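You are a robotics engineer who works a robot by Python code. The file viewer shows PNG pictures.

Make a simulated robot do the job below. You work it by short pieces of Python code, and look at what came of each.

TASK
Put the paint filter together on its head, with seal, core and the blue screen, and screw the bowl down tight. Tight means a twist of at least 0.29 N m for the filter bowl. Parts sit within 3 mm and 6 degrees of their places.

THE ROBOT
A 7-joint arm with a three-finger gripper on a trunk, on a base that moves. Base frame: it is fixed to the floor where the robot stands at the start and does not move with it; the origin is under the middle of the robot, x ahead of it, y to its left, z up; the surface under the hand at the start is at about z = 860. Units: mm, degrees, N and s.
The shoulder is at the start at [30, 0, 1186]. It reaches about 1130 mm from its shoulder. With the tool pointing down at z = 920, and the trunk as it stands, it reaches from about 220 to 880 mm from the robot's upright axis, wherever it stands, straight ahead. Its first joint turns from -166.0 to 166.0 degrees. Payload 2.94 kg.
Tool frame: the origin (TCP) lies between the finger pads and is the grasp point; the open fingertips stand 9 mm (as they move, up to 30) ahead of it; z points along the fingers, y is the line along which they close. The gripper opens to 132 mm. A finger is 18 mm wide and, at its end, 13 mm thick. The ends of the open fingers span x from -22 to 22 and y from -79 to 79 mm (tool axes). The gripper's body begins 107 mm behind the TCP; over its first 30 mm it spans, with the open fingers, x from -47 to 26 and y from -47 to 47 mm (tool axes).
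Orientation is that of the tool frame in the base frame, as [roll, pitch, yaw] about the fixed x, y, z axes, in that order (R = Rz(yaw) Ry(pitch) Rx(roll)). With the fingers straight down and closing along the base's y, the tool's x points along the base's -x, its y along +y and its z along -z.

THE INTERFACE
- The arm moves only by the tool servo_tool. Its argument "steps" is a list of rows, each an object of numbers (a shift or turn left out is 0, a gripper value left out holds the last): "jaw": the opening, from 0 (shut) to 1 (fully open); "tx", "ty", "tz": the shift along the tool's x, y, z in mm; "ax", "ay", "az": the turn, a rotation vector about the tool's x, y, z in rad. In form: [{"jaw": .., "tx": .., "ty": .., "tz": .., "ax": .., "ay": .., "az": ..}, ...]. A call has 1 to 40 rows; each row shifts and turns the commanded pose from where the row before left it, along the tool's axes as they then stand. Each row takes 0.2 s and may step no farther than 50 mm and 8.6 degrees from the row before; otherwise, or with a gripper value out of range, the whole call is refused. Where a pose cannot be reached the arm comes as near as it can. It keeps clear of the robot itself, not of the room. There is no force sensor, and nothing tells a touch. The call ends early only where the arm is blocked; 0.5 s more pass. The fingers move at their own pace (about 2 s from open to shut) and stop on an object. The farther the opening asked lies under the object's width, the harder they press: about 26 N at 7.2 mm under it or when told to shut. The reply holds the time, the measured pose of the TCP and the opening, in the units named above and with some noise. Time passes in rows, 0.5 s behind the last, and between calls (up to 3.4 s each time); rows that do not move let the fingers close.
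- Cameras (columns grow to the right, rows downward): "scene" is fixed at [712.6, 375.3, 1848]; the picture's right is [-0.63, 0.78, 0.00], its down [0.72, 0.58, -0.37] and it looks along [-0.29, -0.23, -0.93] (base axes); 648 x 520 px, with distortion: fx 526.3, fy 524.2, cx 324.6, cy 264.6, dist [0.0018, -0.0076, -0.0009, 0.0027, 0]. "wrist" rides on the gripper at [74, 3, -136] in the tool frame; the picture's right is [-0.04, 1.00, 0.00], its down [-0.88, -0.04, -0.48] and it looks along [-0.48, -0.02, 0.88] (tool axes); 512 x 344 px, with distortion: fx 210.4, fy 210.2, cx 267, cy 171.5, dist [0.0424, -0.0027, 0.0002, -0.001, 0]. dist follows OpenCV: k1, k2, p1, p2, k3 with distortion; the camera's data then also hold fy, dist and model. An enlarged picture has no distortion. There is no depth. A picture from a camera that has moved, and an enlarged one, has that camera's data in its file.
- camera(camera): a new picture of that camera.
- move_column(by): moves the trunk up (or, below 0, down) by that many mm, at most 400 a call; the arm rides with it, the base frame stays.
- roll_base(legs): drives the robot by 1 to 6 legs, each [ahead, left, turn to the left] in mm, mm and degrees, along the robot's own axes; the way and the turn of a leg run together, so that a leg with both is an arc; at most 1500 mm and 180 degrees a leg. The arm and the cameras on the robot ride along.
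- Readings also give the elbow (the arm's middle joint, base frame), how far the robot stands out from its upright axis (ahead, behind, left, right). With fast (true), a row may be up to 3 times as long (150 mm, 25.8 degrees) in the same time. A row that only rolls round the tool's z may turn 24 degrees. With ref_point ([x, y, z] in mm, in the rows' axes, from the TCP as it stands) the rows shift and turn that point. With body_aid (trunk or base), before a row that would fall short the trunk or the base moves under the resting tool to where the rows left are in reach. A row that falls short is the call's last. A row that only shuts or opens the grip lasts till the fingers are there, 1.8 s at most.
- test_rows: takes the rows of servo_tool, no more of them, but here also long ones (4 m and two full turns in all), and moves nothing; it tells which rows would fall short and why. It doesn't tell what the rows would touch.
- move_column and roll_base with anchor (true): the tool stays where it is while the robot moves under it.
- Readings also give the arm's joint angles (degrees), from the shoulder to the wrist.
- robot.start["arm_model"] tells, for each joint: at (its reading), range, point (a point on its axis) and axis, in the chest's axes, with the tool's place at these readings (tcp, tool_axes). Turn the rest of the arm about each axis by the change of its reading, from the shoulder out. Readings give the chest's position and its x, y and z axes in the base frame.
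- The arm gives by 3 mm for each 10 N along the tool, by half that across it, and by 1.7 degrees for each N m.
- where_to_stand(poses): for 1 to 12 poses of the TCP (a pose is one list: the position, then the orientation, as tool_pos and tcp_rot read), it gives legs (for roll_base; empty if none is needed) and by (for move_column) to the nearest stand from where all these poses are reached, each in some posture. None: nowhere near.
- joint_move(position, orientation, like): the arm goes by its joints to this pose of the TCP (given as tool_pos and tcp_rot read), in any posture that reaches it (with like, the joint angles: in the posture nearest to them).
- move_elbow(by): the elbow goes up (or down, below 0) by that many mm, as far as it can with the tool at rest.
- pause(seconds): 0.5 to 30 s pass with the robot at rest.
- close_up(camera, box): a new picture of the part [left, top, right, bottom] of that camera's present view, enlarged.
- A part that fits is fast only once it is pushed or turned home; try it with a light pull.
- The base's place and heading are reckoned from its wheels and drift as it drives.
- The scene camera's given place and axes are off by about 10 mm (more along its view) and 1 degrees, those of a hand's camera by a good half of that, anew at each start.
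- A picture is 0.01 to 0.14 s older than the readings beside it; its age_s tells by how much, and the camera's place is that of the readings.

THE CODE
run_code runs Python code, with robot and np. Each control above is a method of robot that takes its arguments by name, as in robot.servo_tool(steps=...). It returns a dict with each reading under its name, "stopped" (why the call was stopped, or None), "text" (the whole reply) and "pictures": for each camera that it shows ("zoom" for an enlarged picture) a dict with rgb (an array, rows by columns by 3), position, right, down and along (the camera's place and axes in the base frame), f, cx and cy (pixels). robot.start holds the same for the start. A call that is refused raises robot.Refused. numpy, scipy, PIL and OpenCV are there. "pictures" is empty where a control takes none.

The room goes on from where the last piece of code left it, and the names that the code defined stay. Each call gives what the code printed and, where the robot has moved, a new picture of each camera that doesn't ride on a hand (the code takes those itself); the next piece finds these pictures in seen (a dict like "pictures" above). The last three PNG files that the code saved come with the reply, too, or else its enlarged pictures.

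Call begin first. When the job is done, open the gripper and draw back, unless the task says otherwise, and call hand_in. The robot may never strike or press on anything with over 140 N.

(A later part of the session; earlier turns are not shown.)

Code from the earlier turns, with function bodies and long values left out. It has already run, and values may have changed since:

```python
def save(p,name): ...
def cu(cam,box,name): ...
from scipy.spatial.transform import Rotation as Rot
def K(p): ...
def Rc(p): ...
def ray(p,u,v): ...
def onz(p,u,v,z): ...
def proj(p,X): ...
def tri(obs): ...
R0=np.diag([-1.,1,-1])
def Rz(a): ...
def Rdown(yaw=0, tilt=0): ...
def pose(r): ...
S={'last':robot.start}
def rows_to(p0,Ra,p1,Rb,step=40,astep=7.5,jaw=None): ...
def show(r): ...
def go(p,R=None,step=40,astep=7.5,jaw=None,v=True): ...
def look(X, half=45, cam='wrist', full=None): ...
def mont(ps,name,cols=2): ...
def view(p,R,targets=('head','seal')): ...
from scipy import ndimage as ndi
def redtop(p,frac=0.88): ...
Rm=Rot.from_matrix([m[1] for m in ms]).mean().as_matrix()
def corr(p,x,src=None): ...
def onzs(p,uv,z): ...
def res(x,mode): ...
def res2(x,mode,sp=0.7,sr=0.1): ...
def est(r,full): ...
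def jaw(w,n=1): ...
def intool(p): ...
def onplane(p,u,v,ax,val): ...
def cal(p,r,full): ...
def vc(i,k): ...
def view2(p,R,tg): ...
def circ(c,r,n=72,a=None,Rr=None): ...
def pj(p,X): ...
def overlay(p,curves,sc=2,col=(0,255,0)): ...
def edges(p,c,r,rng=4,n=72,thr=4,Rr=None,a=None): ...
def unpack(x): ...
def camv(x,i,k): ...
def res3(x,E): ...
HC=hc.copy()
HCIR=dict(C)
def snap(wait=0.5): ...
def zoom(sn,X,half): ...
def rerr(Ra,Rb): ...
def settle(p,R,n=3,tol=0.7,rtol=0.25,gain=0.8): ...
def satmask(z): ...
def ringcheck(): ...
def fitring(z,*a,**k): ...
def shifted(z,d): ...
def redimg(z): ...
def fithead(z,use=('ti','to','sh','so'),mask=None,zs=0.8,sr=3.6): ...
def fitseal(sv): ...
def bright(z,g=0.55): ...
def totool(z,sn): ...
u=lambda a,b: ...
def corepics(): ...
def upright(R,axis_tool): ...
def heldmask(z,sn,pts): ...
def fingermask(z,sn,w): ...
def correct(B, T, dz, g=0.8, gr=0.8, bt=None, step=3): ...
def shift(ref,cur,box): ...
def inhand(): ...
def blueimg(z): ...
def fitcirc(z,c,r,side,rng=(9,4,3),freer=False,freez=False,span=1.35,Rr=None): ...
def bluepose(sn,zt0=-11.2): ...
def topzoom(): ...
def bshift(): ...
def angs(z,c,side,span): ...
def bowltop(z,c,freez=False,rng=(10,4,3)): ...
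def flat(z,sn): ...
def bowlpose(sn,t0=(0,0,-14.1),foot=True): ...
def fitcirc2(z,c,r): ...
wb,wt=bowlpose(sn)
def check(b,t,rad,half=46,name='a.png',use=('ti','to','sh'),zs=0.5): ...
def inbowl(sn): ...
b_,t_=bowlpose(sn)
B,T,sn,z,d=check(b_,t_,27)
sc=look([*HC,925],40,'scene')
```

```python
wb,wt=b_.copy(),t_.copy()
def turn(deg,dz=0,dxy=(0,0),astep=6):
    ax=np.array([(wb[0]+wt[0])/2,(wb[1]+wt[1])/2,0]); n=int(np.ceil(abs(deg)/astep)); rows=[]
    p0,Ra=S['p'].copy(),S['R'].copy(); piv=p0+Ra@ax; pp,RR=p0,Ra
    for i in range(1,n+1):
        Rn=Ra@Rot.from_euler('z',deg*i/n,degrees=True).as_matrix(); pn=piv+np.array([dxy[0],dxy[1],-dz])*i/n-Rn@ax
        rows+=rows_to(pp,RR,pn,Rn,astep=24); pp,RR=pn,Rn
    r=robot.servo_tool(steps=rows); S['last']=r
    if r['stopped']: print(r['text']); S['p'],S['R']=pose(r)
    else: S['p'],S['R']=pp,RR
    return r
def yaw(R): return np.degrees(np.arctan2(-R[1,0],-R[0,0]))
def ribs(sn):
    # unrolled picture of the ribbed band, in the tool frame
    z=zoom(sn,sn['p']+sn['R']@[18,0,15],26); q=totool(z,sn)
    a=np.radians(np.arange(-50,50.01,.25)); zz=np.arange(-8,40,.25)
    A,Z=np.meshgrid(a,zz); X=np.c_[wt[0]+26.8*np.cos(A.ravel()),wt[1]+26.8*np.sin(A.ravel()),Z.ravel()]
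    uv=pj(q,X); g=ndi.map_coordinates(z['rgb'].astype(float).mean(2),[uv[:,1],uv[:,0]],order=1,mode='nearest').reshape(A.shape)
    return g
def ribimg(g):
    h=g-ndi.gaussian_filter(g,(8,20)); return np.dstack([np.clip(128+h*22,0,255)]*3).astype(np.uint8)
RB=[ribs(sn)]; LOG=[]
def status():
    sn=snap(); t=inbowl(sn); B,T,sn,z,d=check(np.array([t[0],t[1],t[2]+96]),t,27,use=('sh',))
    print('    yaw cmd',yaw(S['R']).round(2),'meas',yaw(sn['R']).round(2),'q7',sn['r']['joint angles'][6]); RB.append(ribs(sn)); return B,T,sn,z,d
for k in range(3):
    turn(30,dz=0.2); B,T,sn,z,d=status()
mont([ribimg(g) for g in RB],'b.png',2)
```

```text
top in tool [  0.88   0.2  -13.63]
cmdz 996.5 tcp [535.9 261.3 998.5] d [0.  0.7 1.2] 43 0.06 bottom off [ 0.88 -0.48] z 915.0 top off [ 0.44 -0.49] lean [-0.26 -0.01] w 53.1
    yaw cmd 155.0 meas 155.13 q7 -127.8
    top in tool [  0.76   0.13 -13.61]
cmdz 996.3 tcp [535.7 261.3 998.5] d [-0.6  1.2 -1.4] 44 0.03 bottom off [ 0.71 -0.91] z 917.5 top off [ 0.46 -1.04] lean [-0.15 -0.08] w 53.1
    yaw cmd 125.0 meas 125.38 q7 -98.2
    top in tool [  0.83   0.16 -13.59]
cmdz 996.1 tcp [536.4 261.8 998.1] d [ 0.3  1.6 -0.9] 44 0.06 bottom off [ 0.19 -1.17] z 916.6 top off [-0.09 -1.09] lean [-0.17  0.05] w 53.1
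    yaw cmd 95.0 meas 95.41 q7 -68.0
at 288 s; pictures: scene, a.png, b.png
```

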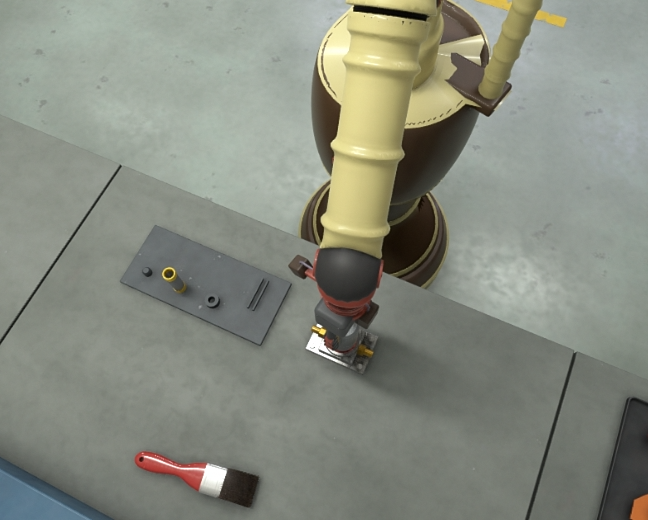

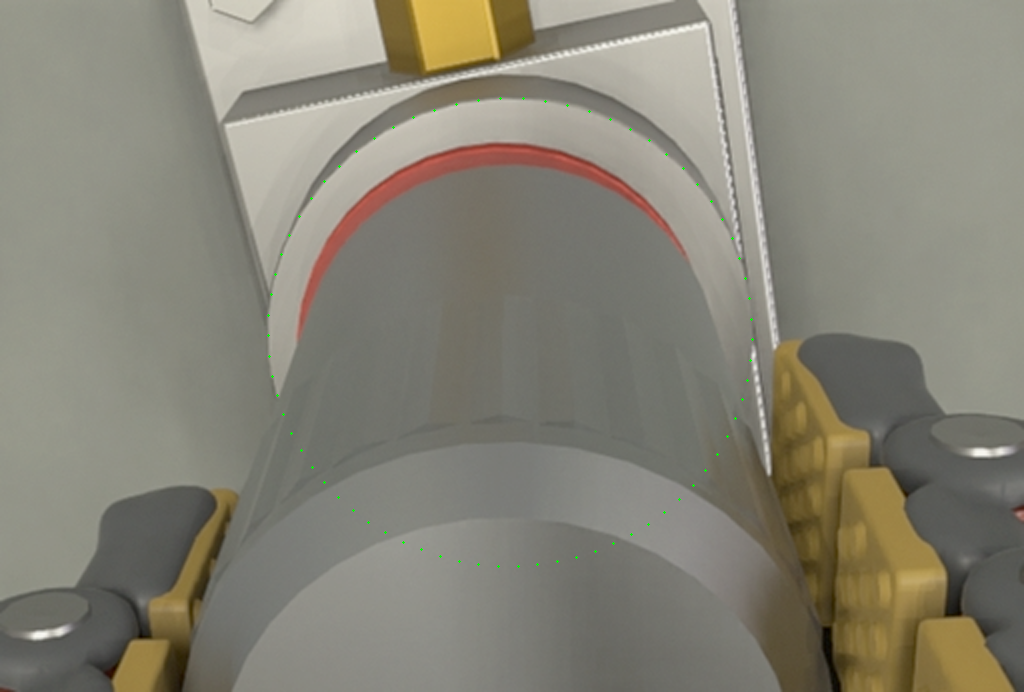

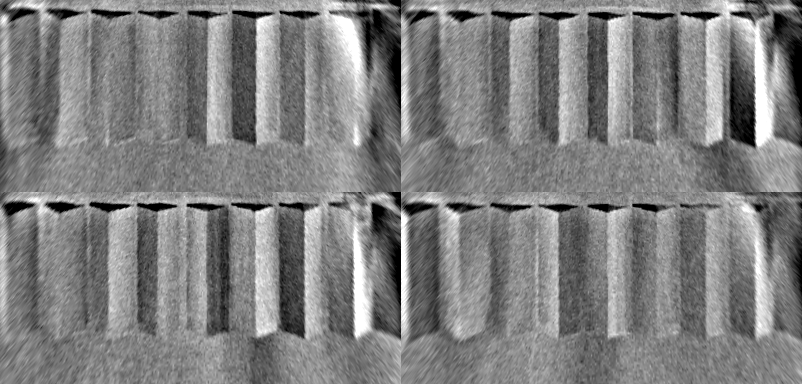

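```python
def phase(g):
    h=g-ndi.gaussian_filter(g,(6,0)); band=h[4:34,56:345]
    row=np.argmin(ndi.uniform_filter1d(band.mean(1),3)); s_=band[max(row-3,0):row+6].sum(0); a=np.arange(-50,50.01,.25)[56:345]
    s_=(s_-s_.mean())*np.hanning(len(s_)); c=(s_*np.exp(-2j*np.pi*a/12)).sum()
    return round(float(np.degrees(np.angle(-c))/30),2),row,round(abs(c)/len(s_),1)
print([phase(g) for g in RB])
def status():
    sn=snap(); t=inbowl(sn); B,T,sn,z,d=check(np.array([t[0],t[1],t[2]+96]),t,27,use=('sh',),zs=0.05)
    RB.append(ribs(sn)); ph=phase(RB[-1])
    print('    yaw cmd',yaw(S['R']).round(2),'meas',yaw(sn['R']).round(2),'lag',((yaw(sn['R'])-yaw(S['R'])+180)%360-180).round(2),'q7',sn['r']['joint angles'][6],'rib',ph); return B,T,sn,z,d
for k in range(5):
    turn(42,dz=0.3); B,T,sn,z,d=status()
    if abs(phase(RB[-1])[0]-phase(RB[0])[0])>1.5: break
```

```text
[(-1.26, np.int64(9), np.float64(2.7)), (-1.24, np.int64(10), np.float64(3.2)), (-1.14, np.int64(9), np.float64(3.4)), (-0.81, np.int64(10), np.float64(3.0))]
    top in tool [  1.08   0.26 -13.76]
cmdz 995.7 tcp [535.9 260.7 996.8] d [-0.7  0.2 -0. ] 46 0.08 bottom off [-0.59 -0.92] z 914.6 top off [-0.21 -0.58] lean [0.22 0.2 ] w 53.1
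    yaw cmd 53.0 meas 53.17 lag 0.17 q7 -25.9 rib (-0.26, np.int64(12), np.float64(0.4))
    top in tool [  0.69   0.28 -13.49]
cmdz 995.4 tcp [536.6 260.7 996.4] d [0.1 0.6 0. ] 31 0.07 bottom off [-0.07 -0.14] z 913.9 top off [-0.35 -0.28] lean [-0.17 -0.08] w 53.1
    yaw cmd 11.0 meas 11.23 lag 0.23 q7 15.8 rib (-0.91, np.int64(9), np.float64(1.7))
    top in tool [  0.97   0.31 -13.62]
cmdz 995.1 tcp [536.  260.6 997.6] d [-0.4  0.5 -0. ] 32 0.14 bottom off [-0.36  0.47] z 915.2 top off [-0.4   0.32] lean [-0.02 -0.09] w 53.1
    yaw cmd -31.0 meas -30.76 lag 0.24 q7 57.6 rib (-1.69, np.int64(12), np.float64(1.7))
    top in tool [  1.4    0.29 -13.97]
cmdz 994.8 tcp [535.8 260.6 997.2] d [-0.  0. -0.] 37 0.18 bottom off [-0.45  1.95] z 915.2 top off [-0.47  1.43] lean [-0.01 -0.31] w 53.1
    yaw cmd -73.0 meas -72.85 lag 0.15 q7 99.3 rib (-1.46, np.int64(15), np.float64(3.1))
    top in tool [  1.21   0.26 -13.74]
cmdz 994.5 tcp [535.4 261.4 996.5] d [-0.6  1.1 -0. ] 29 0.17 bottom off [0.74 1.06] z 914.2 top off [0.65 0.82] lean [-0.05 -0.14] w 53.1
    yaw cmd -115.0 meas -114.98 lag 0.02 q7 141.7 rib (-1.18, np.int64(14), np.float64(3.9))
at 301 s; pictures: scene, a.png
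```

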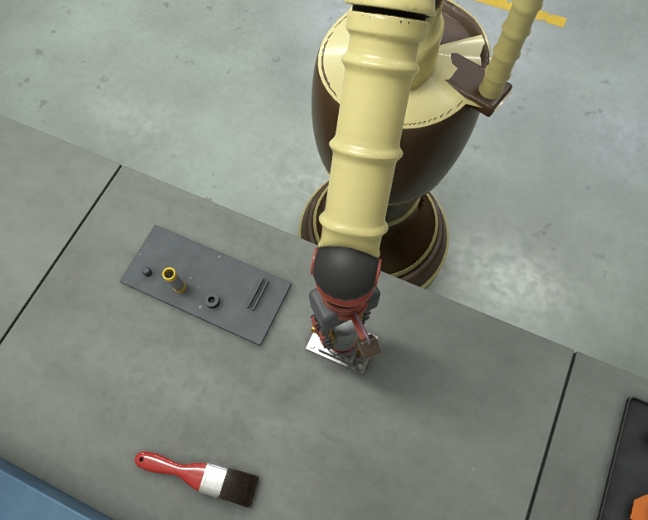

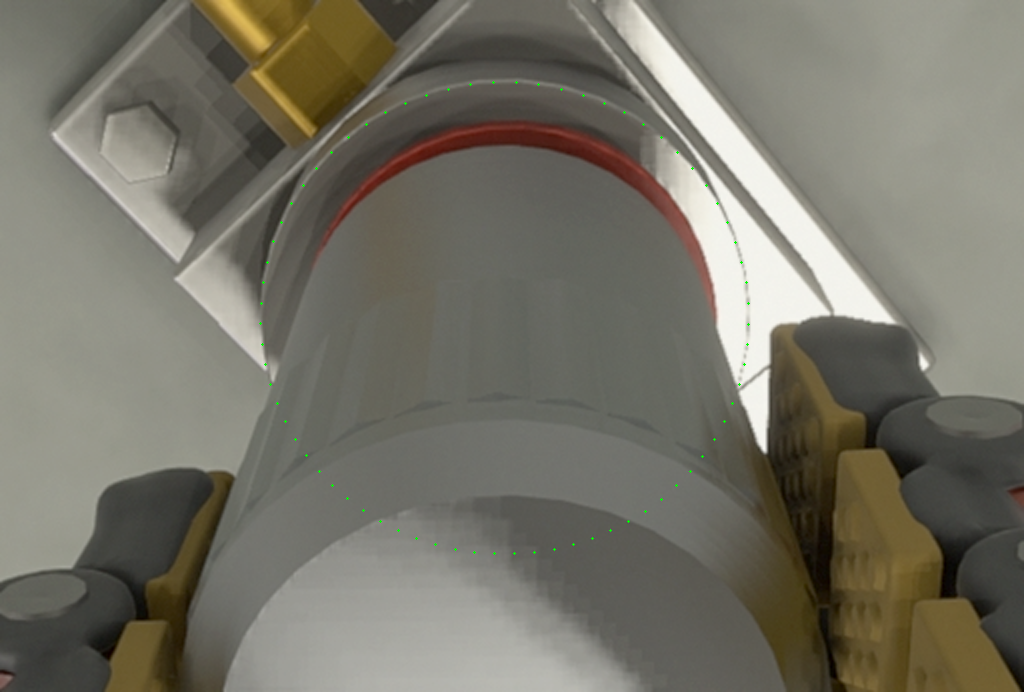

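```python
go(S['p']+[0,0,1.5],v=False)
jaw(64,1); jaw(78,1)
def bowlworld(sn,z0):
    z=zoom(sn,[*HC,z0],34); c,e=bowltop(z,[*HC,z0],True); return c,e,z
sn=snap(); c,e,z=bowlworld(sn,1010); print(sn['p'],c,e)
wb=wt=np.array([0,0,-14.])
turn(-129,astep=15)
sn=snap(); c,e,z=bowlworld(sn,1010); print(sn['p'],c,e,yaw(sn['R']))
zf=zoom(sn,[*HC,910],42)
turn(-171,astep=15)
sn=snap(); c,e,z=bowlworld(sn,1010); print(sn['p'],c,e,yaw(sn['R']),sn['R'].T@(c-sn['p']),rerr(sn['R'],Rdown(185)))
zf2=zoom(sn,[*HC,910],42)
mont([overlay(bright(zf,.7),[],sc=1.5),overlay(bright(zf2,.7),[],sc=1.5)],'a.png')
```

```text
t 302.9 pos [537.0, 259.4, 996.7] rot [-179.9, -0.2, 65.2] w 64.3 q [-27.0, 14.5, 30.4, 90.7, 0.2, 44.1, 141.8] 
t 304.1 pos [537.3, 259.7, 996.8] rot [179.9, -0.5, 65.1] w 78.7 q [-27.0, 14.2, 30.5, 90.8, 0.3, 43.6, 141.7] 
[536.94441041 260.26463686 996.82951002] [ 536.38977761  261.155221   1010.12307205] 0.0016744200544493992
[534.67860297 260.36646555 998.37793046] [ 534.99217906  261.38031305 1010.3683733 ] 0.02104911862118719 14.164681565774961
[536.84784251 260.69874565 999.07670003] [ 536.52577275  261.06803211 1011.00572327] 0.001733661015421717 -174.65184665472532 [ -0.26282641  -0.44730939 -11.92780506] [-0.24746604  0.09054207 -0.34838665]
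at 311 s; pictures: scene, a.png
```

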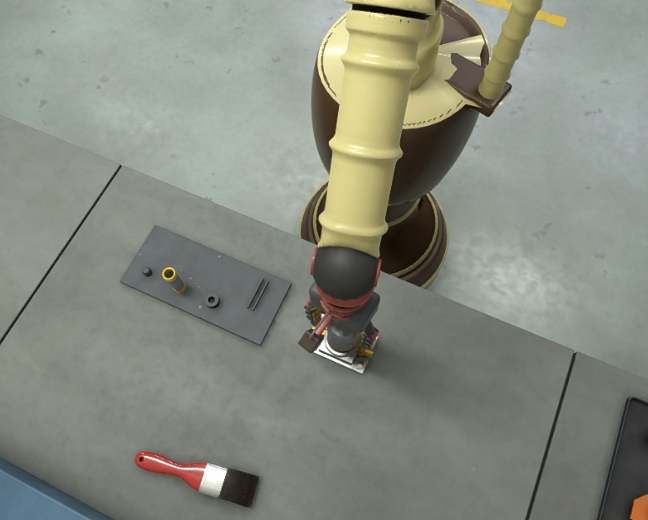

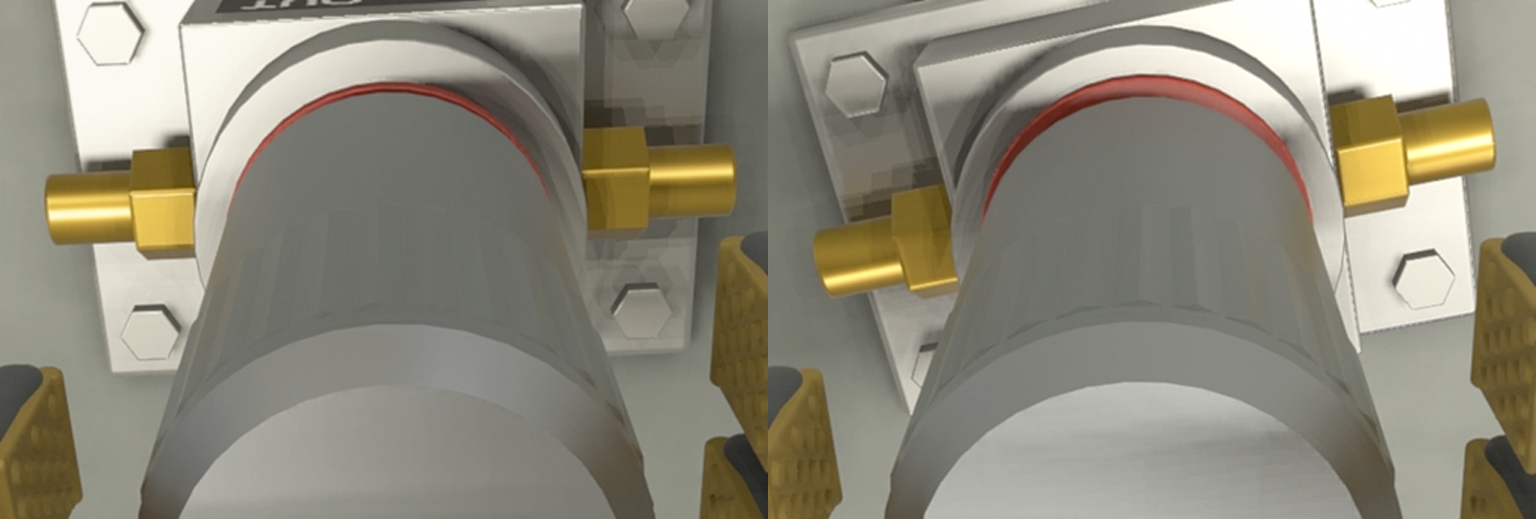

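```python
def regrip(ztop,w=44,n=2):
    global wb,wt
    for i in range(n+1):
        sn=snap(); c,e,z=bowlworld(sn,ztop); t=sn['R'].T@(c-sn['p']); a=sn['R'][:,2]; rv=np.cross(a,[0,0,-1.])
        print('  top',c.round(1),'in tool',t.round(2),'tilt',np.degrees(rv[:2]).round(2))
        err=np.array([*(c[:2]-sn['p'][:2]),c[2]-14-sn['p'][2]])
        if i==n or (np.abs(err[:2]).max()<0.6 and abs(err[2])<1.5 and np.degrees(np.abs(rv).max())<0.3): break
        go(S['p']+err*[.7,.7,1],Rot.from_rotvec(.6*rv).as_matrix()@S['R'],v=False)
    jaw(60,0); jaw(w,3)
    wt=np.array([0,0,t[2]]); sn=snap(); wt=inbowl(sn); wb=wt+[0,0,96]
    RB.append(ribs(sn)); print('  rib',phase(RB[-1]),'cmd',S['p'].round(1),'meas',sn['p'].round(1)); return sn
def st2():
    sn=snap(); qt=flat(zoom(sn,sn['p']+sn['R']@wt,34),sn); c,e=bowltop(qt,R0@wt,True,rng=(8,4,3)); t=R0@c
    RB.append(ribs(sn)); ph=phase(RB[-1]); T=sn['p']+sn['R']@t
    print('yaw',yaw(S['R']).round(1),'lag',((yaw(sn['R'])-yaw(S['R'])+180)%360-180).round(2),'cmdz',S['p'][2].round(1),'tcp',sn['p'].round(1),'top in tool',t.round(1),'top z',T[2].round(1),'rib',ph[0],ph[2],'w',sn['r']['grip_width']); return sn,ph[0]
def dph(a,b): return (a-b+6)%12-6
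def stroke(steps,pitch=2.5):
    ph0=phase(RB[-1])[0]
    for s_ in steps:
        r=turn(s_,dz=pitch*s_/360); sn,ph=st2()
        if r['stopped'] or abs(dph(ph,ph0))>2: print('SLIP/STOP'); return False
    return True
sn=regrip(1010.4)
go(S['p']-[0,0,0.7],v=False)
ok=stroke([42,42,42,42,42,42,42,28])
```

```text
top [ 536.5  261.  1011. ] in tool [ -0.19  -0.51 -11.89] tilt [-0.25  0.09]
  top [ 535.8  260.9 1009.5] in tool [  0.29  -0.69 -13.63] tilt [-0.26  0.15]
  top [ 536.3  261.1 1010.7] in tool [ -0.89   0.2  -14.48] tilt [-0.23  0.09]
t 314.2 pos [536.8, 261.3, 995.5] rot [-179.8, -0.2, 5.3] w 60.6 q [-27.1, 14.3, 31.0, 90.2, 0.2, 44.1, -158.4] 
t 315.8 pos [537.2, 261.5, 995.7] rot [-179.9, 0.0, 5.4] w 52.8 q [-27.2, 14.4, 30.9, 90.0, 0.2, 44.3, -158.3] 
    top in tool [ -1.     0.38 -14.14]
  rib (-1.16, np.int64(7), np.float64(3.1)) cmd [537.2 263.2 993.6] meas [537.6 261.3 996.1]
yaw 143.0 lag 0.22 cmdz 992.6 tcp [537.3 260.3 996.1] top in tool [ -0.9   0.4 -14.1] top z 1010.3 rib -1.35 2.8 w 52.8
yaw 101.0 lag 0.19 cmdz 992.3 tcp [536.7 259.6 995.9] top in tool [ -0.8   0.3 -14.2] top z 1010.1 rib -1.07 3.4 w 52.8
yaw 59.0 lag 0.32 cmdz 992.0 tcp [535.1 259.4 995.3] top in tool [ -1.    0.3 -14.2] top z 1009.4 rib 0.66 0.8 w 52.8
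yaw 17.0 lag 0.13 cmdz 991.7 tcp [534.8 259.5 996.5] top in tool [ -0.9   0.4 -14.2] top z 1010.7 rib -0.85 1.5 w 52.8
yaw -25.0 lag 0.06 cmdz 991.4 tcp [533.9 261.8 994.9] top in tool [ -0.9   0.4 -14.2] top z 1009.1 rib -1.56 1.2 w 52.8
yaw -67.0 lag 0.11 cmdz 991.1 tcp [535.4 261.8 995.4] top in tool [ -0.8   0.4 -14.4] top z 1009.8 rib -1.46 3.1 w 52.8
yaw -109.0 lag -0.04 cmdz 990.8 tcp [535.7 262.8 994.9] top in tool [ -1.    0.4 -14.2] top z 1009.1 rib -1.2 3.6 w 52.8
yaw -137.0 lag 0.4 cmdz 990.6 tcp [536.7 262.6 994.1] top in tool [ -0.9   0.4 -14.2] top z 1008.3 rib -1.23 3.3 w 52.8
at 334 s; pictures: scene, 821_zoom.png, 825_zoom.png, 826_zoom.png
```

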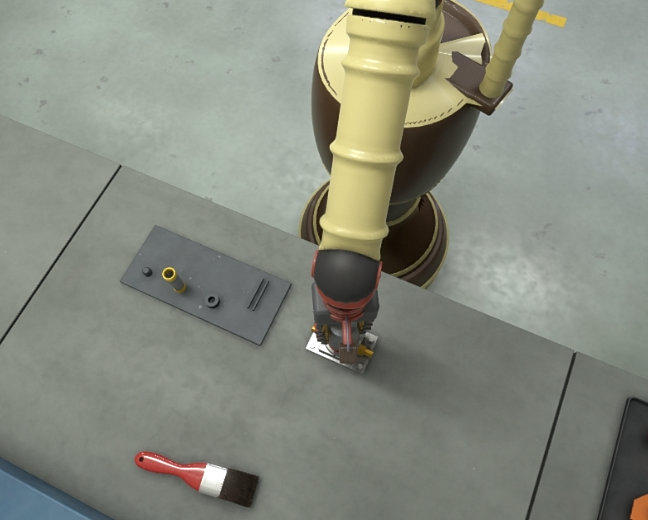

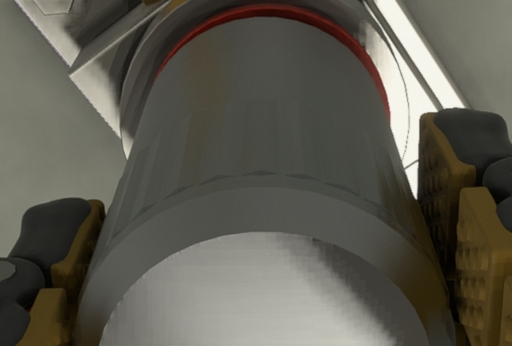

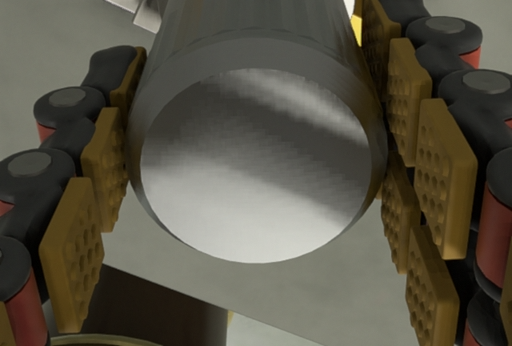

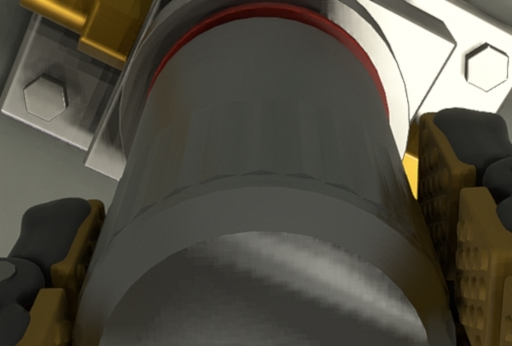

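```python
def rewind(to=185):
    global wb,wt
    sn=snap(); go(S['p']+[0,0,np.clip(sn['p'][2]-S['p'][2]-1,0,3)],v=False)
    jaw(64,0); jaw(78,0)
    wb=wt=np.array([0,0,-14.]); y=yaw(S['R']); y=y+360 if y<-150 else y
    turn(-(to-y),astep=15)
def footz(sn):
    # height of the bowl's foot from the gap between its edge and the head's shoulder, the bowl taken as centred
    z=zoom(sn,[*(HC+0.25*(sn['cam']['position'][:2]-HC)),905],30)
    xs,e=fitcirc2(z,[*HC,902.42],32.71)
    xr,_=fitcirc2(redimg(z),[xs[0],xs[1],902.95],27.13)
    return xs,xr,z
rewind()
sn=regrip(1008.6,n=3)
ok=stroke([42,42,42,42,42,42,42,28],pitch=2)
save(zoom(sn:=snap(),[*HC,910],42),'a.png')
```

```text
t 336.3 pos [534.2, 260.6, 997.8] rot [179.9, 0.0, 43.1] w 64.6 q [-27.2, 14.4, 31.3, 90.1, 0.1, 43.9, 163.9] 
t 337.3 pos [534.7, 261.0, 997.9] rot [179.9, 0.0, 43.1] w 78.4 q [-27.2, 14.5, 31.3, 90.0, 0.1, 44.0, 163.9] 
  top [ 536.1  261.8 1008.6] in tool [  0.29   0.76 -10.98] tilt [ 0.22 -0.13]
  top [ 536.1  260.6 1008.6] in tool [ -0.19   0.04 -13.9 ] tilt [-0.04  0.3 ]
t 344.6 pos [535.4, 259.9, 995.0] rot [180.0, -0.2, 5.6] w 60.5 q [-27.2, 14.3, 31.7, 90.1, -0.1, 43.4, -158.2] 
t 346.1 pos [536.6, 261.7, 995.6] rot [179.9, -0.2, 5.6] w 53.2 q [-27.3, 14.5, 31.6, 89.9, -0.1, 43.6, -158.2] 
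    top in tool [ -0.11   0.53 -13.62]
  rib (0.39, np.int64(9), np.float64(3.1)) cmd [537.  263.2 990.1] meas [536.2 261.8 995.5]
yaw 143.0 lag 0.27 cmdz 989.9 tcp [537.1 261.1 994.2] top in tool [ -0.2   0.6 -13.5] top z 1007.7 rib 0.37 2.7 w 53.2
yaw 101.0 lag 0.28 cmdz 989.6 tcp [536.4 260.8 993.9] top in tool [ -0.4   0.5 -13.4] top z 1007.3 rib 0.57 3.3 w 53.2
yaw 59.0 lag 0.53 cmdz 989.4 tcp [535.9 260.8 993.8] top in tool [ -0.3   0.6 -13.5] top z 1007.3 rib 1.32 0.6 w 53.2
yaw 17.0 lag 0.27 cmdz 989.2 tcp [534.6 260.  994.7] top in tool [ -0.2   0.6 -13.5] top z 1008.2 rib 0.6 1.4 w 53.2
yaw -25.0 lag 0.18 cmdz 988.9 tcp [534.6 260.1 994.1] top in tool [ -0.1   0.7 -13.6] top z 1007.7 rib -0.54 1.1 w 53.2
yaw -67.0 lag 0.43 cmdz 988.7 tcp [534.4 261.4 994.2] top in tool [  0.2   0.6 -13.8] top z 1008.0 rib 0.42 3.0 w 52.7
yaw -109.0 lag 0.2 cmdz 988.5 tcp [534.8 261.6 993.5] top in tool [  0.1   0.6 -13.6] top z 1007.2 rib 0.68 3.9 w 52.7
yaw -137.0 lag 0.07 cmdz 988.3 tcp [535.2 262.  992.7] top in tool [  0.1   0.6 -13.6] top z 1006.3 rib 0.57 3.1 w 52.7
at 364 s; pictures: scene, a.png
```

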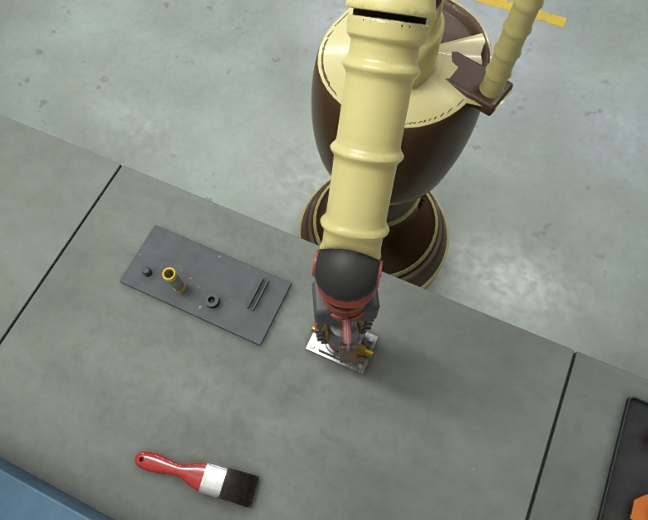

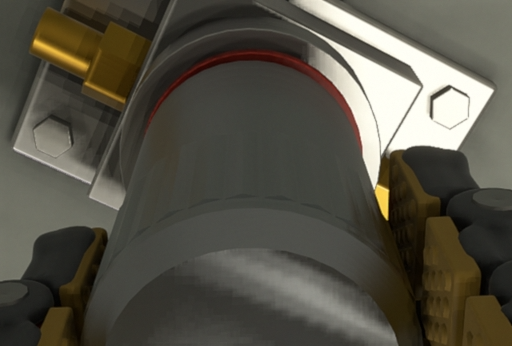

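```python
rewind(14)
jaw(110,0)
go([*HC,1070],Rdown(14),step=15)
go([470,245,1060],Rdown(14,-15))
rows=rows_to(S['p'],S['R'],np.array([470,243,1000.]),Rdown(14,-32))
print(robot.test_rows(steps=rows)['text'])
go([470,243,1000],Rdown(14,-32),step=15,astep=4)
def side(name='a.png'):
    sn=snap(); z=zoom(sn,[*(HC+0.12*(sn['cam']['position'][:2]-HC)),910],30); zf=zoom(sn,[*HC,945],80)
    xs,e=fitcirc2(z,[*HC,902.42],32.71); print('shoulder',xs.round(2),e,sn['cam']['position'].round(0))
    mont([overlay(bright(z,.75),[circ([*xs[:2],zz],r_,a=angs(z,xs,'near',1.3)) for zz,r_ in ((902.42,32.71),)],sc=2),overlay(bright(zf,.8),[],sc=1.2)],name)
    return sn,z,xs
sn,z,xs=side()
```

```text
t 366.3 pos [535.1, 261.9, 997.8] rot [180.0, -0.1, 43.0] w 64.4 q [-27.3, 14.1, 31.7, 90.0, -0.1, 43.8, 164.2] 
t 367.3 pos [535.2, 262.3, 998.2] rot [179.9, -0.1, 43.2] w 78.4 q [-27.3, 14.2, 31.6, 89.9, -0.1, 43.9, 164.3] 
t 370.9 pos [536.3, 259.6, 997.1] rot [180.0, 0.1, -165.4] w 109.7 q [-27.2, 14.2, 31.6, 89.8, 0.0, 44.0, 12.7] 
t 372.7 pos [534.5, 257.1, 1076.5] rot [180.0, 0.0, -165.5] w 109.7 q [-26.9, 9.2, 27.7, 89.7, 0.0, 53.0, 12.5] 
t 373.6 pos [467.5, 240.9, 1065.1] rot [-180.0, 15.3, -165.7] w 109.7 q [-31.1, -7.9, 35.1, 107.8, -8.6, 30.6, 23.7] 
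every row is in reach
t 375.1 pos [468.6, 239.3, 1006.7] rot [-180.0, 32.3, -165.6] w 109.7 q [-34.2, -28.7, 68.4, 101.2, -52.1, 13.2, 68.2] 
shoulder [536.59 260.85 902.42] 0.01730579509319341 [ 339.  210. 1076.]
at 376 s; pictures: scene
```

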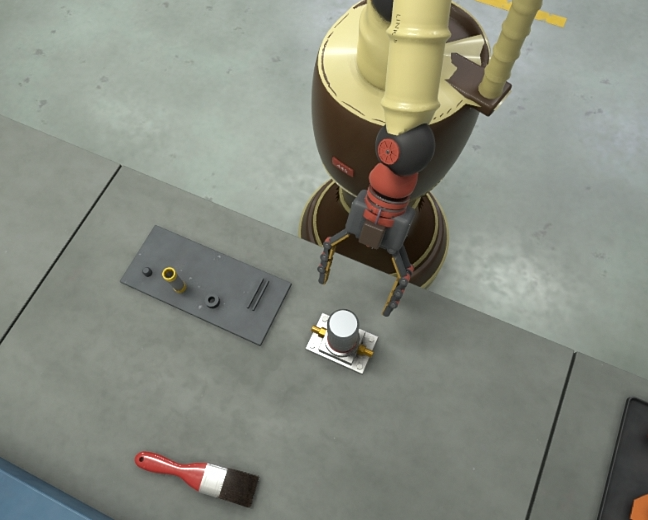

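View /workdir/runs/start0/a.png

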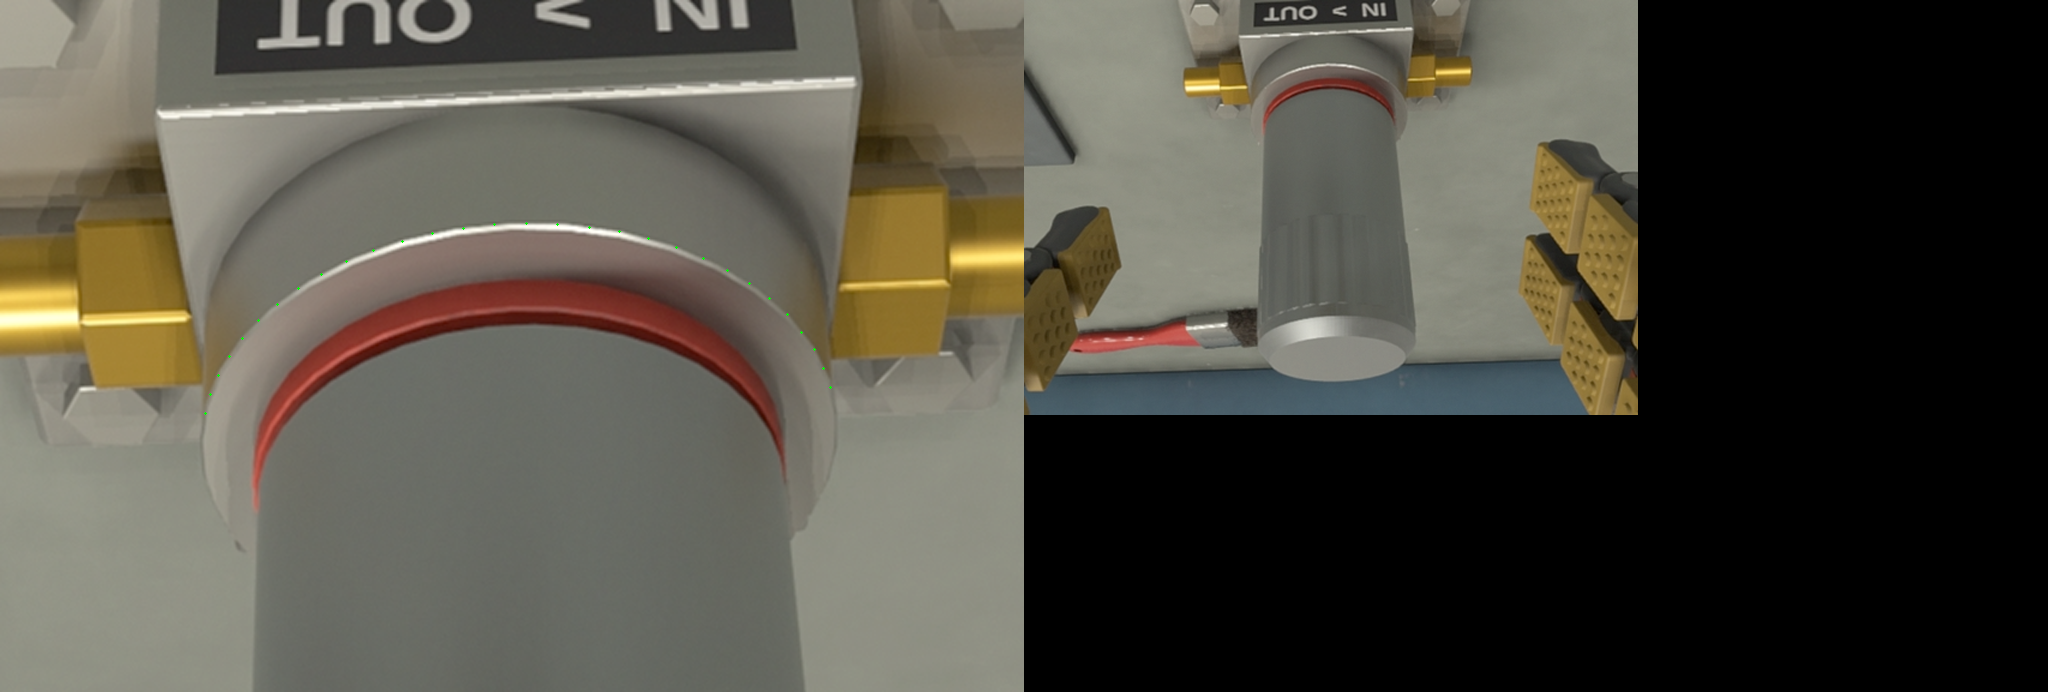

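```python
SV0=(sn,z,xs)
go([470,245,1060],Rdown(14,-15),step=15,astep=4)
go([*HC,1065],Rdown(14),step=20,astep=4)
jaw(84,0)
wb=wt=np.array([0,0,-14.]); turn(-171,astep=15)
sn=settle([536.1,261,1050],Rdown(185),n=1)
go(S['p']+[0,0,994-sn['p'][2]],step=10)
sn=regrip(1006.9,n=3)
ok=stroke([42,42,42,42,42,42,42,28],pitch=2)
save(zoom(sn:=snap(),[*HC,910],42),'s4.png')
```

```text
t 377.0 pos [470.4, 241.7, 1066.2] rot [-179.9, 15.1, -165.6] w 109.7 q [-31.0, -4.9, 31.5, 110.4, -9.1, 28.6, 24.1] 
t 378.8 pos [535.5, 258.0, 1069.4] rot [-179.9, 0.1, -165.5] w 109.7 q [-27.1, 11.6, 24.9, 91.8, -0.1, 51.4, 12.7] 
t 380.2 pos [535.0, 258.5, 1069.7] rot [-179.8, 0.0, -165.5] w 83.0 q [-27.1, 11.6, 24.9, 91.8, -0.2, 51.5, 12.7] 
  at [ 535.1  256.9 1070.9] err [  1.    4.1 -20.9] [ 0.35  0.26 -0.37]
  at [ 534.4  258.6 1053.9] err [ 1.7  2.4 -3.9] [-0.22  0.01  0.07]
t 386.3 pos [534.7, 262.5, 994.9] rot [-179.8, -0.1, 4.9] w 83.6 q [-27.3, 15.4, 29.1, 91.7, 0.3, 43.3, -157.8] 
  top [ 536.   261.8 1006.7] in tool [  1.37   1.76 -11.71] tilt [-0.22  0.06]
  top [ 535.6  260.7 1006.7] in tool [ -0.46  -1.18 -13.84] tilt [-0.23  0.07]
  top [ 537.3  260.8 1006.2] in tool [  0.19  -0.02 -14.57] tilt [-0.22  0.04]
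t 390.0 pos [536.3, 260.7, 991.7] rot [179.9, 0.4, 4.9] w 60.5 q [-27.2, 15.9, 29.1, 91.4, 0.1, 43.8, -157.8] 
t 391.8 pos [535.5, 260.4, 991.9] rot [-179.9, 0.0, 5.0] w 53.1 q [-27.2, 15.7, 29.2, 91.6, 0.2, 43.3, -157.9] 
    top in tool [  0.16   0.18 -13.97]
  rib (2.73, np.int64(7), np.float64(3.0)) cmd [537.5 263.3 985.9] meas [535.7 260.6 993. ]
yaw 142.7 lag 0.15 cmdz 985.7 tcp [536.1 260.7 992. ] top in tool [ -0.1   0.2 -13.8] top z 1005.8 rib 2.71 3.0 w 53.1
yaw 100.7 lag 0.47 cmdz 985.5 tcp [535.7 260.3 992.5] top in tool [ -0.2   0.2 -13.8] top z 1006.3 rib 2.71 3.6 w 53.1
yaw 58.7 lag 0.08 cmdz 985.2 tcp [536.8 261.1 992. ] top in tool [  0.3   0.3 -14.1] top z 1006.1 rib 3.52 0.9 w 53.1
yaw 16.7 lag 0.28 cmdz 985.0 tcp [536.1 260.9 992. ] top in tool [  0.3   0.3 -14.1] top z 1006.0 rib 2.83 1.4 w 52.8
yaw -25.3 lag 0.17 cmdz 984.8 tcp [536.5 261.2 992. ] top in tool [  0.8   0.3 -14.4] top z 1006.3 rib 2.25 1.8 w 52.8
yaw -67.3 lag 0.23 cmdz 984.5 tcp [535.4 260.8 991.4] top in tool [  0.4   0.2 -14. ] top z 1005.4 rib 2.82 3.1 w 52.8
yaw -109.3 lag 0.2 cmdz 984.3 tcp [535.6 261.2 991.7] top in tool [  0.5   0.2 -13.9] top z 1005.6 rib 3.14 3.3 w 52.8
yaw -137.3 lag 0.36 cmdz 984.1 tcp [535.6 261.2 991.4] top in tool [  0.5   0.2 -13.8] top z 1005.2 rib 2.91 3.5 w 52.8
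at 410 s; pictures: scene, s4.png
```

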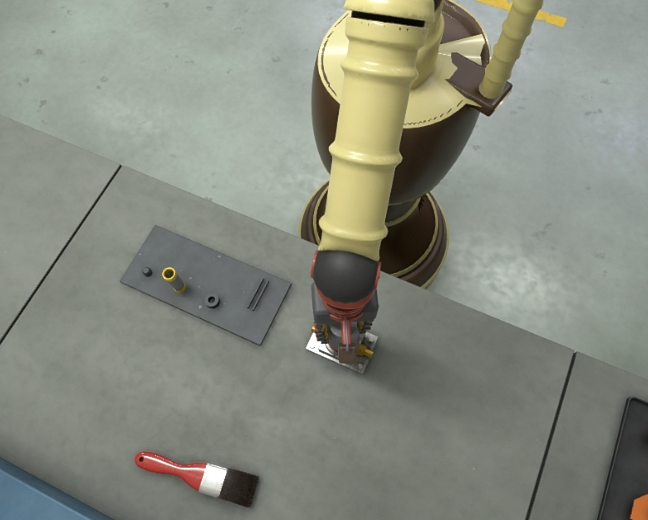

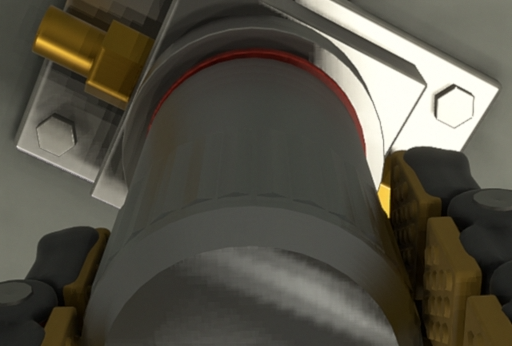

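```python
rewind()
sn=regrip(1005.2,w=40,n=3)
sn,ph0=st2()
for k in range(17):
    r=turn(18 if k>1 else 30,dz=0.1,astep=4.5); sn,ph=st2(); lag=(yaw(sn['R'])-yaw(S['R'])+180)%360-180
    if r['stopped'] or abs(dph(ph,ph0))>2 or lag>0.85 or yaw(S['R'])<-120 and k>5: break
save(zoom(sn:=snap(),[*HC,910],42),'s5.png')
mont([ribimg(g) for g in RB[-4:]],'r5.png',2)
```

```text
t 412.3 pos [537.8, 260.3, 995.3] rot [-179.8, 0.3, 43.1] w 64.5 q [-27.1, 15.6, 29.5, 90.7, 0.1, 44.3, 164.0] 
t 413.0 pos [536.2, 261.9, 994.9] rot [-179.8, 0.2, 43.1] w 78.5 q [-27.2, 15.4, 29.6, 90.8, 0.1, 44.0, 164.0] 
  top [ 535.6  261.9 1004.9] in tool [ -0.99  -0.85 -11.65] tilt [ 0.33 -0.02]
  top [ 535.4  261.2 1005.9] in tool [ -0.2    0.01 -13.87] tilt [-0.44 -0.02]
  top [ 536.4  261.1 1005.9] in tool [ -0.23   0.06 -13.49] tilt [ 0.05 -0.18]
t 421.6 pos [536.5, 259.7, 992.8] rot [179.9, 0.2, 5.5] w 60.1 q [-27.2, 15.3, 30.2, 90.6, -0.1, 43.8, -158.1] 
t 423.2 pos [536.7, 261.4, 991.9] rot [179.8, 0.2, 5.5] w 53.5 q [-27.3, 15.4, 30.2, 90.6, -0.2, 43.8, -158.0] 
    top in tool [ -0.17   0.45 -13.17]
  rib (5.06, np.int64(11), np.float64(3.0)) cmd [536.6 263.7 984.7] meas [536.4 261.7 992.1]
yaw -175.0 lag 0.45 cmdz 984.7 tcp [536.4 261.7 992.1] top in tool [ -0.1   0.4 -13.2] top z 1005.3 rib 5.03 3.0 w 53.5
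yaw 155.0 lag 0.29 cmdz 984.6 tcp [536.9 260.9 992.3] top in tool [  0.2   0.4 -13.3] top z 1005.6 rib 5.13 3.2 w 53.5
yaw 125.0 lag 0.28 cmdz 984.5 tcp [536.2 260.9 991.7] top in tool [  0.3   0.4 -13.4] top z 1005.0 rib 5.28 3.2 w 52.7
yaw 107.0 lag 0.03 cmdz 984.4 tcp [537.2 260.9 991.7] top in tool [  0.2   0.3 -13.3] top z 1005.0 rib 5.21 3.7 w 52.7
yaw 89.0 lag 0.31 cmdz 984.3 tcp [536.4 260.3 991.2] top in tool [ -0.2   0.3 -13.1] top z 1004.4 rib 5.65 2.5 w 52.7
yaw 71.0 lag 0.36 cmdz 984.2 tcp [536.2 260.8 991. ] top in tool [  0.2   0.3 -13.3] top z 1004.2 rib 5.93 1.3 w 52.7
yaw 53.0 lag 0.27 cmdz 984.1 tcp [535.2 260.9 991.1] top in tool [  0.3   0.3 -13.3] top z 1004.5 rib 0.59 0.0 w 52.7
at 436 s; pictures: scene, s5.png, r5.png
```

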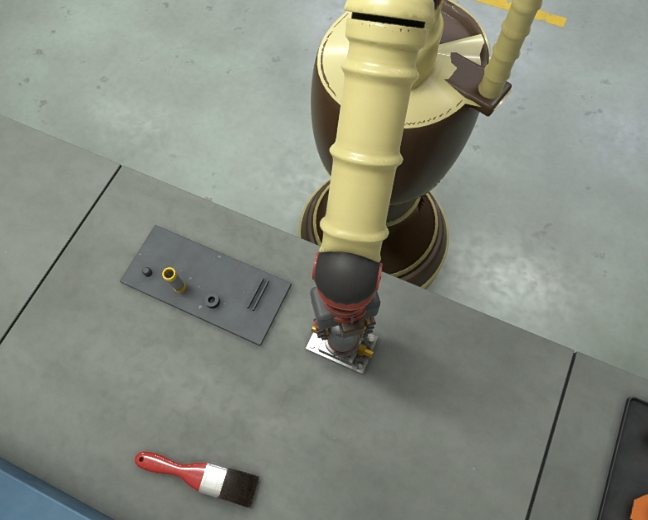

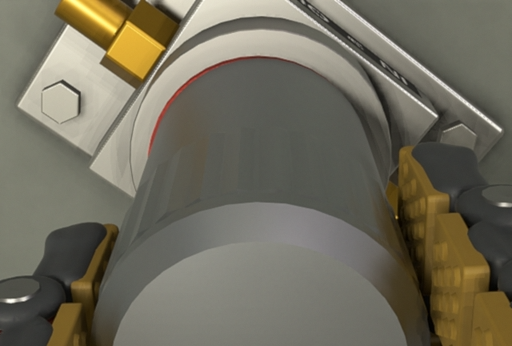

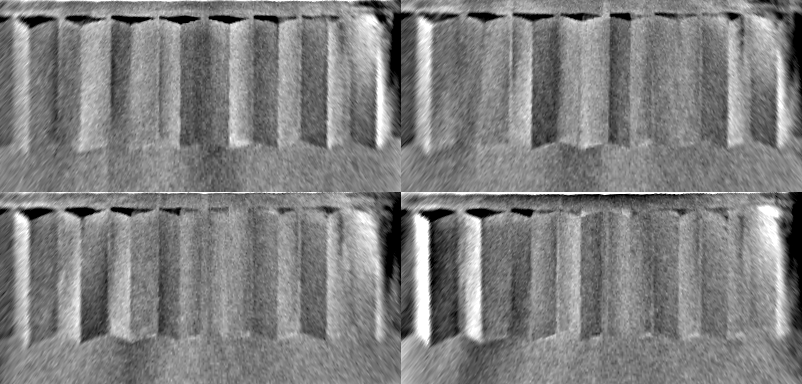

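```python
def fine(n,step=18,ph0=5.1,lagmax=0.85):
    for k in range(n):
        if yaw(S['R'])-step<-140 and yaw(S['R'])<0 and yaw(S['R'])>-160: print('end of stroke'); break
        r=turn(step,dz=2*step/360,astep=4.5); sn,ph=st2(); lag=(yaw(sn['R'])-yaw(S['R'])+180)%360-180
        if r['stopped'] or (abs(dph(ph,ph0))>2 and phase(RB[-1])[2]>1.3) or lag>lagmax: print('felt something'); break
fine(11)
save(zoom(sn:=snap(),[*HC,910],42),'s5.png')
mont([ribimg(g) for g in RB[-6:]],'r5.png',2)
```

```text
yaw 35.0 lag 0.58 cmdz 984.0 tcp [534.9 260.6 991.5] top in tool [  0.1   0.2 -13.2] top z 1004.7 rib 5.52 1.4 w 52.7
yaw 17.0 lag 0.46 cmdz 983.9 tcp [534.7 260.4 990.9] top in tool [ -0.3   0.1 -13.1] top z 1004.0 rib -4.23 1.3 w 52.7
yaw -1.0 lag 0.67 cmdz 983.8 tcp [536.1 260.9 991.5] top in tool [  0.6   0.2 -12.8] top z 1004.3 rib 1.61 0.1 w 52.9
yaw -19.0 lag 0.52 cmdz 983.7 tcp [533.6 261.2 991.2] top in tool [ -1.1   0.2 -12. ] top z 1003.2 rib 5.38 1.7 w 52.9
yaw -37.0 lag 0.57 cmdz 983.6 tcp [534.6 261.3 991.6] top in tool [ -0.4   0.3 -11.7] top z 1003.4 rib -2.16 1.9 w 52.9
felt something
at 445 s; pictures: scene, s5.png, r5.png
```

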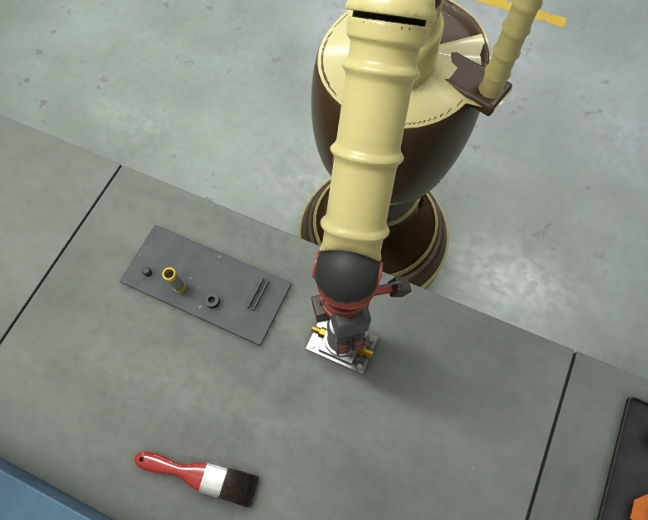

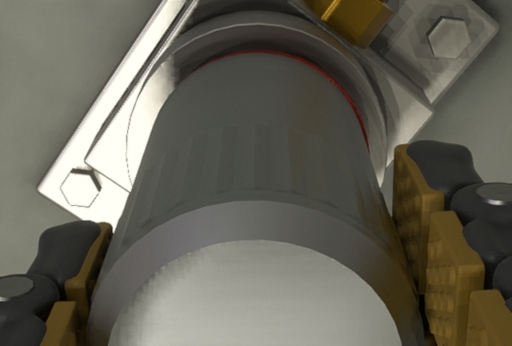

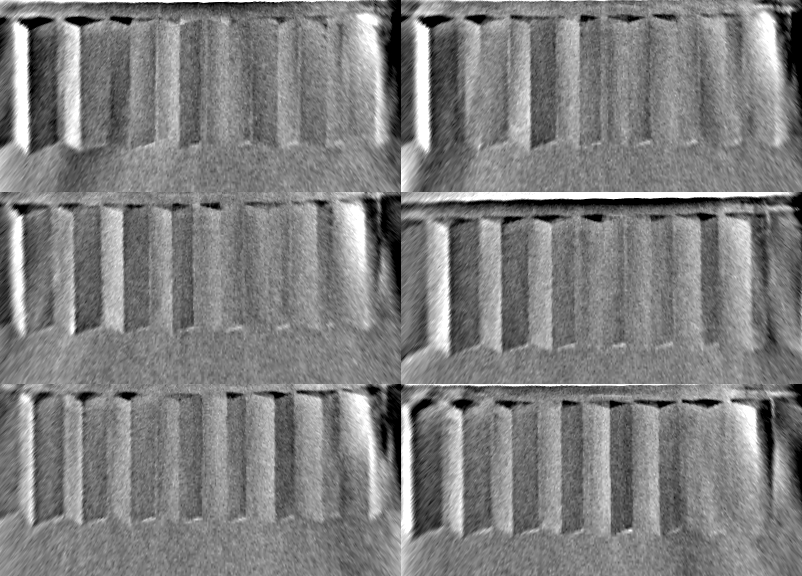

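```python
def lagof(R): return float(((yaw(R)-yaw(S['R'])+180)%360-180))
def lags(r):
    full=robot.camera(camera='wrist')['pictures']['wrist']
    return round(lagof(pose(r)[1]),2),round(lagof(Rc(full)@Rm.T),2),r['joint angles'][6],r['joint angles'][0],full
r=jaw(0,2); print(lags(r)[:4])
for k in range(3):
    r=turn(6,astep=3); L=lags(r); print('now',L[:4],end=' | ')
    r=robot.pause(seconds=0.5); print(lags(r)[:4],end=' | ')
    r=robot.pause(seconds=2); print(lags(r)[:4])
    st2()
save({'rgb':overlay(bright(L[4],.8),[],sc=2.5)},'f6.png')
```

```text
t 445.4 pos [534.8, 260.9, 991.7] rot [-179.8, 0.1, 143.3] w 52.9 q [-27.3, 15.1, 30.6, 90.3, -0.2, 43.8, 64.1] 
(0.3, 0.31, 64.1, -27.3)
now (1.1, 0.95, 69.2, -27.3) | (0.9, 0.77, 69.3, -27.2) | (0.4, 0.44, 69.5, -27.2)
yaw -43.0 lag 0.4 cmdz 983.6 tcp [534.6 261.7 992.4] top in tool [ -0.9   0.2 -12. ] top z 1004.3 rib 3.51 2.1 w 52.9
now (1.6, 1.54, 74.6, -27.2) | (0.6, 0.5, 75.4, -27.1) | (0.5, 0.42, 75.7, -27.2)
yaw -49.0 lag 0.46 cmdz 983.6 tcp [535.  260.5 992.5] top in tool [  0.6   0.2 -11.8] top z 1004.2 rib 1.6 0.1 w 52.9
now (1.1, 1.06, 81.2, -27.2) | (0.9, 0.88, 81.4, -27.2) | (0.5, 0.66, 81.6, -27.2)
yaw -55.0 lag 0.57 cmdz 983.6 tcp [535.4 259.8 992.4] top in tool [  0.6   0.5 -11.9] top z 1004.2 rib -3.17 0.3 w 52.9
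at 456 s; pictures: scene, f6.png
```

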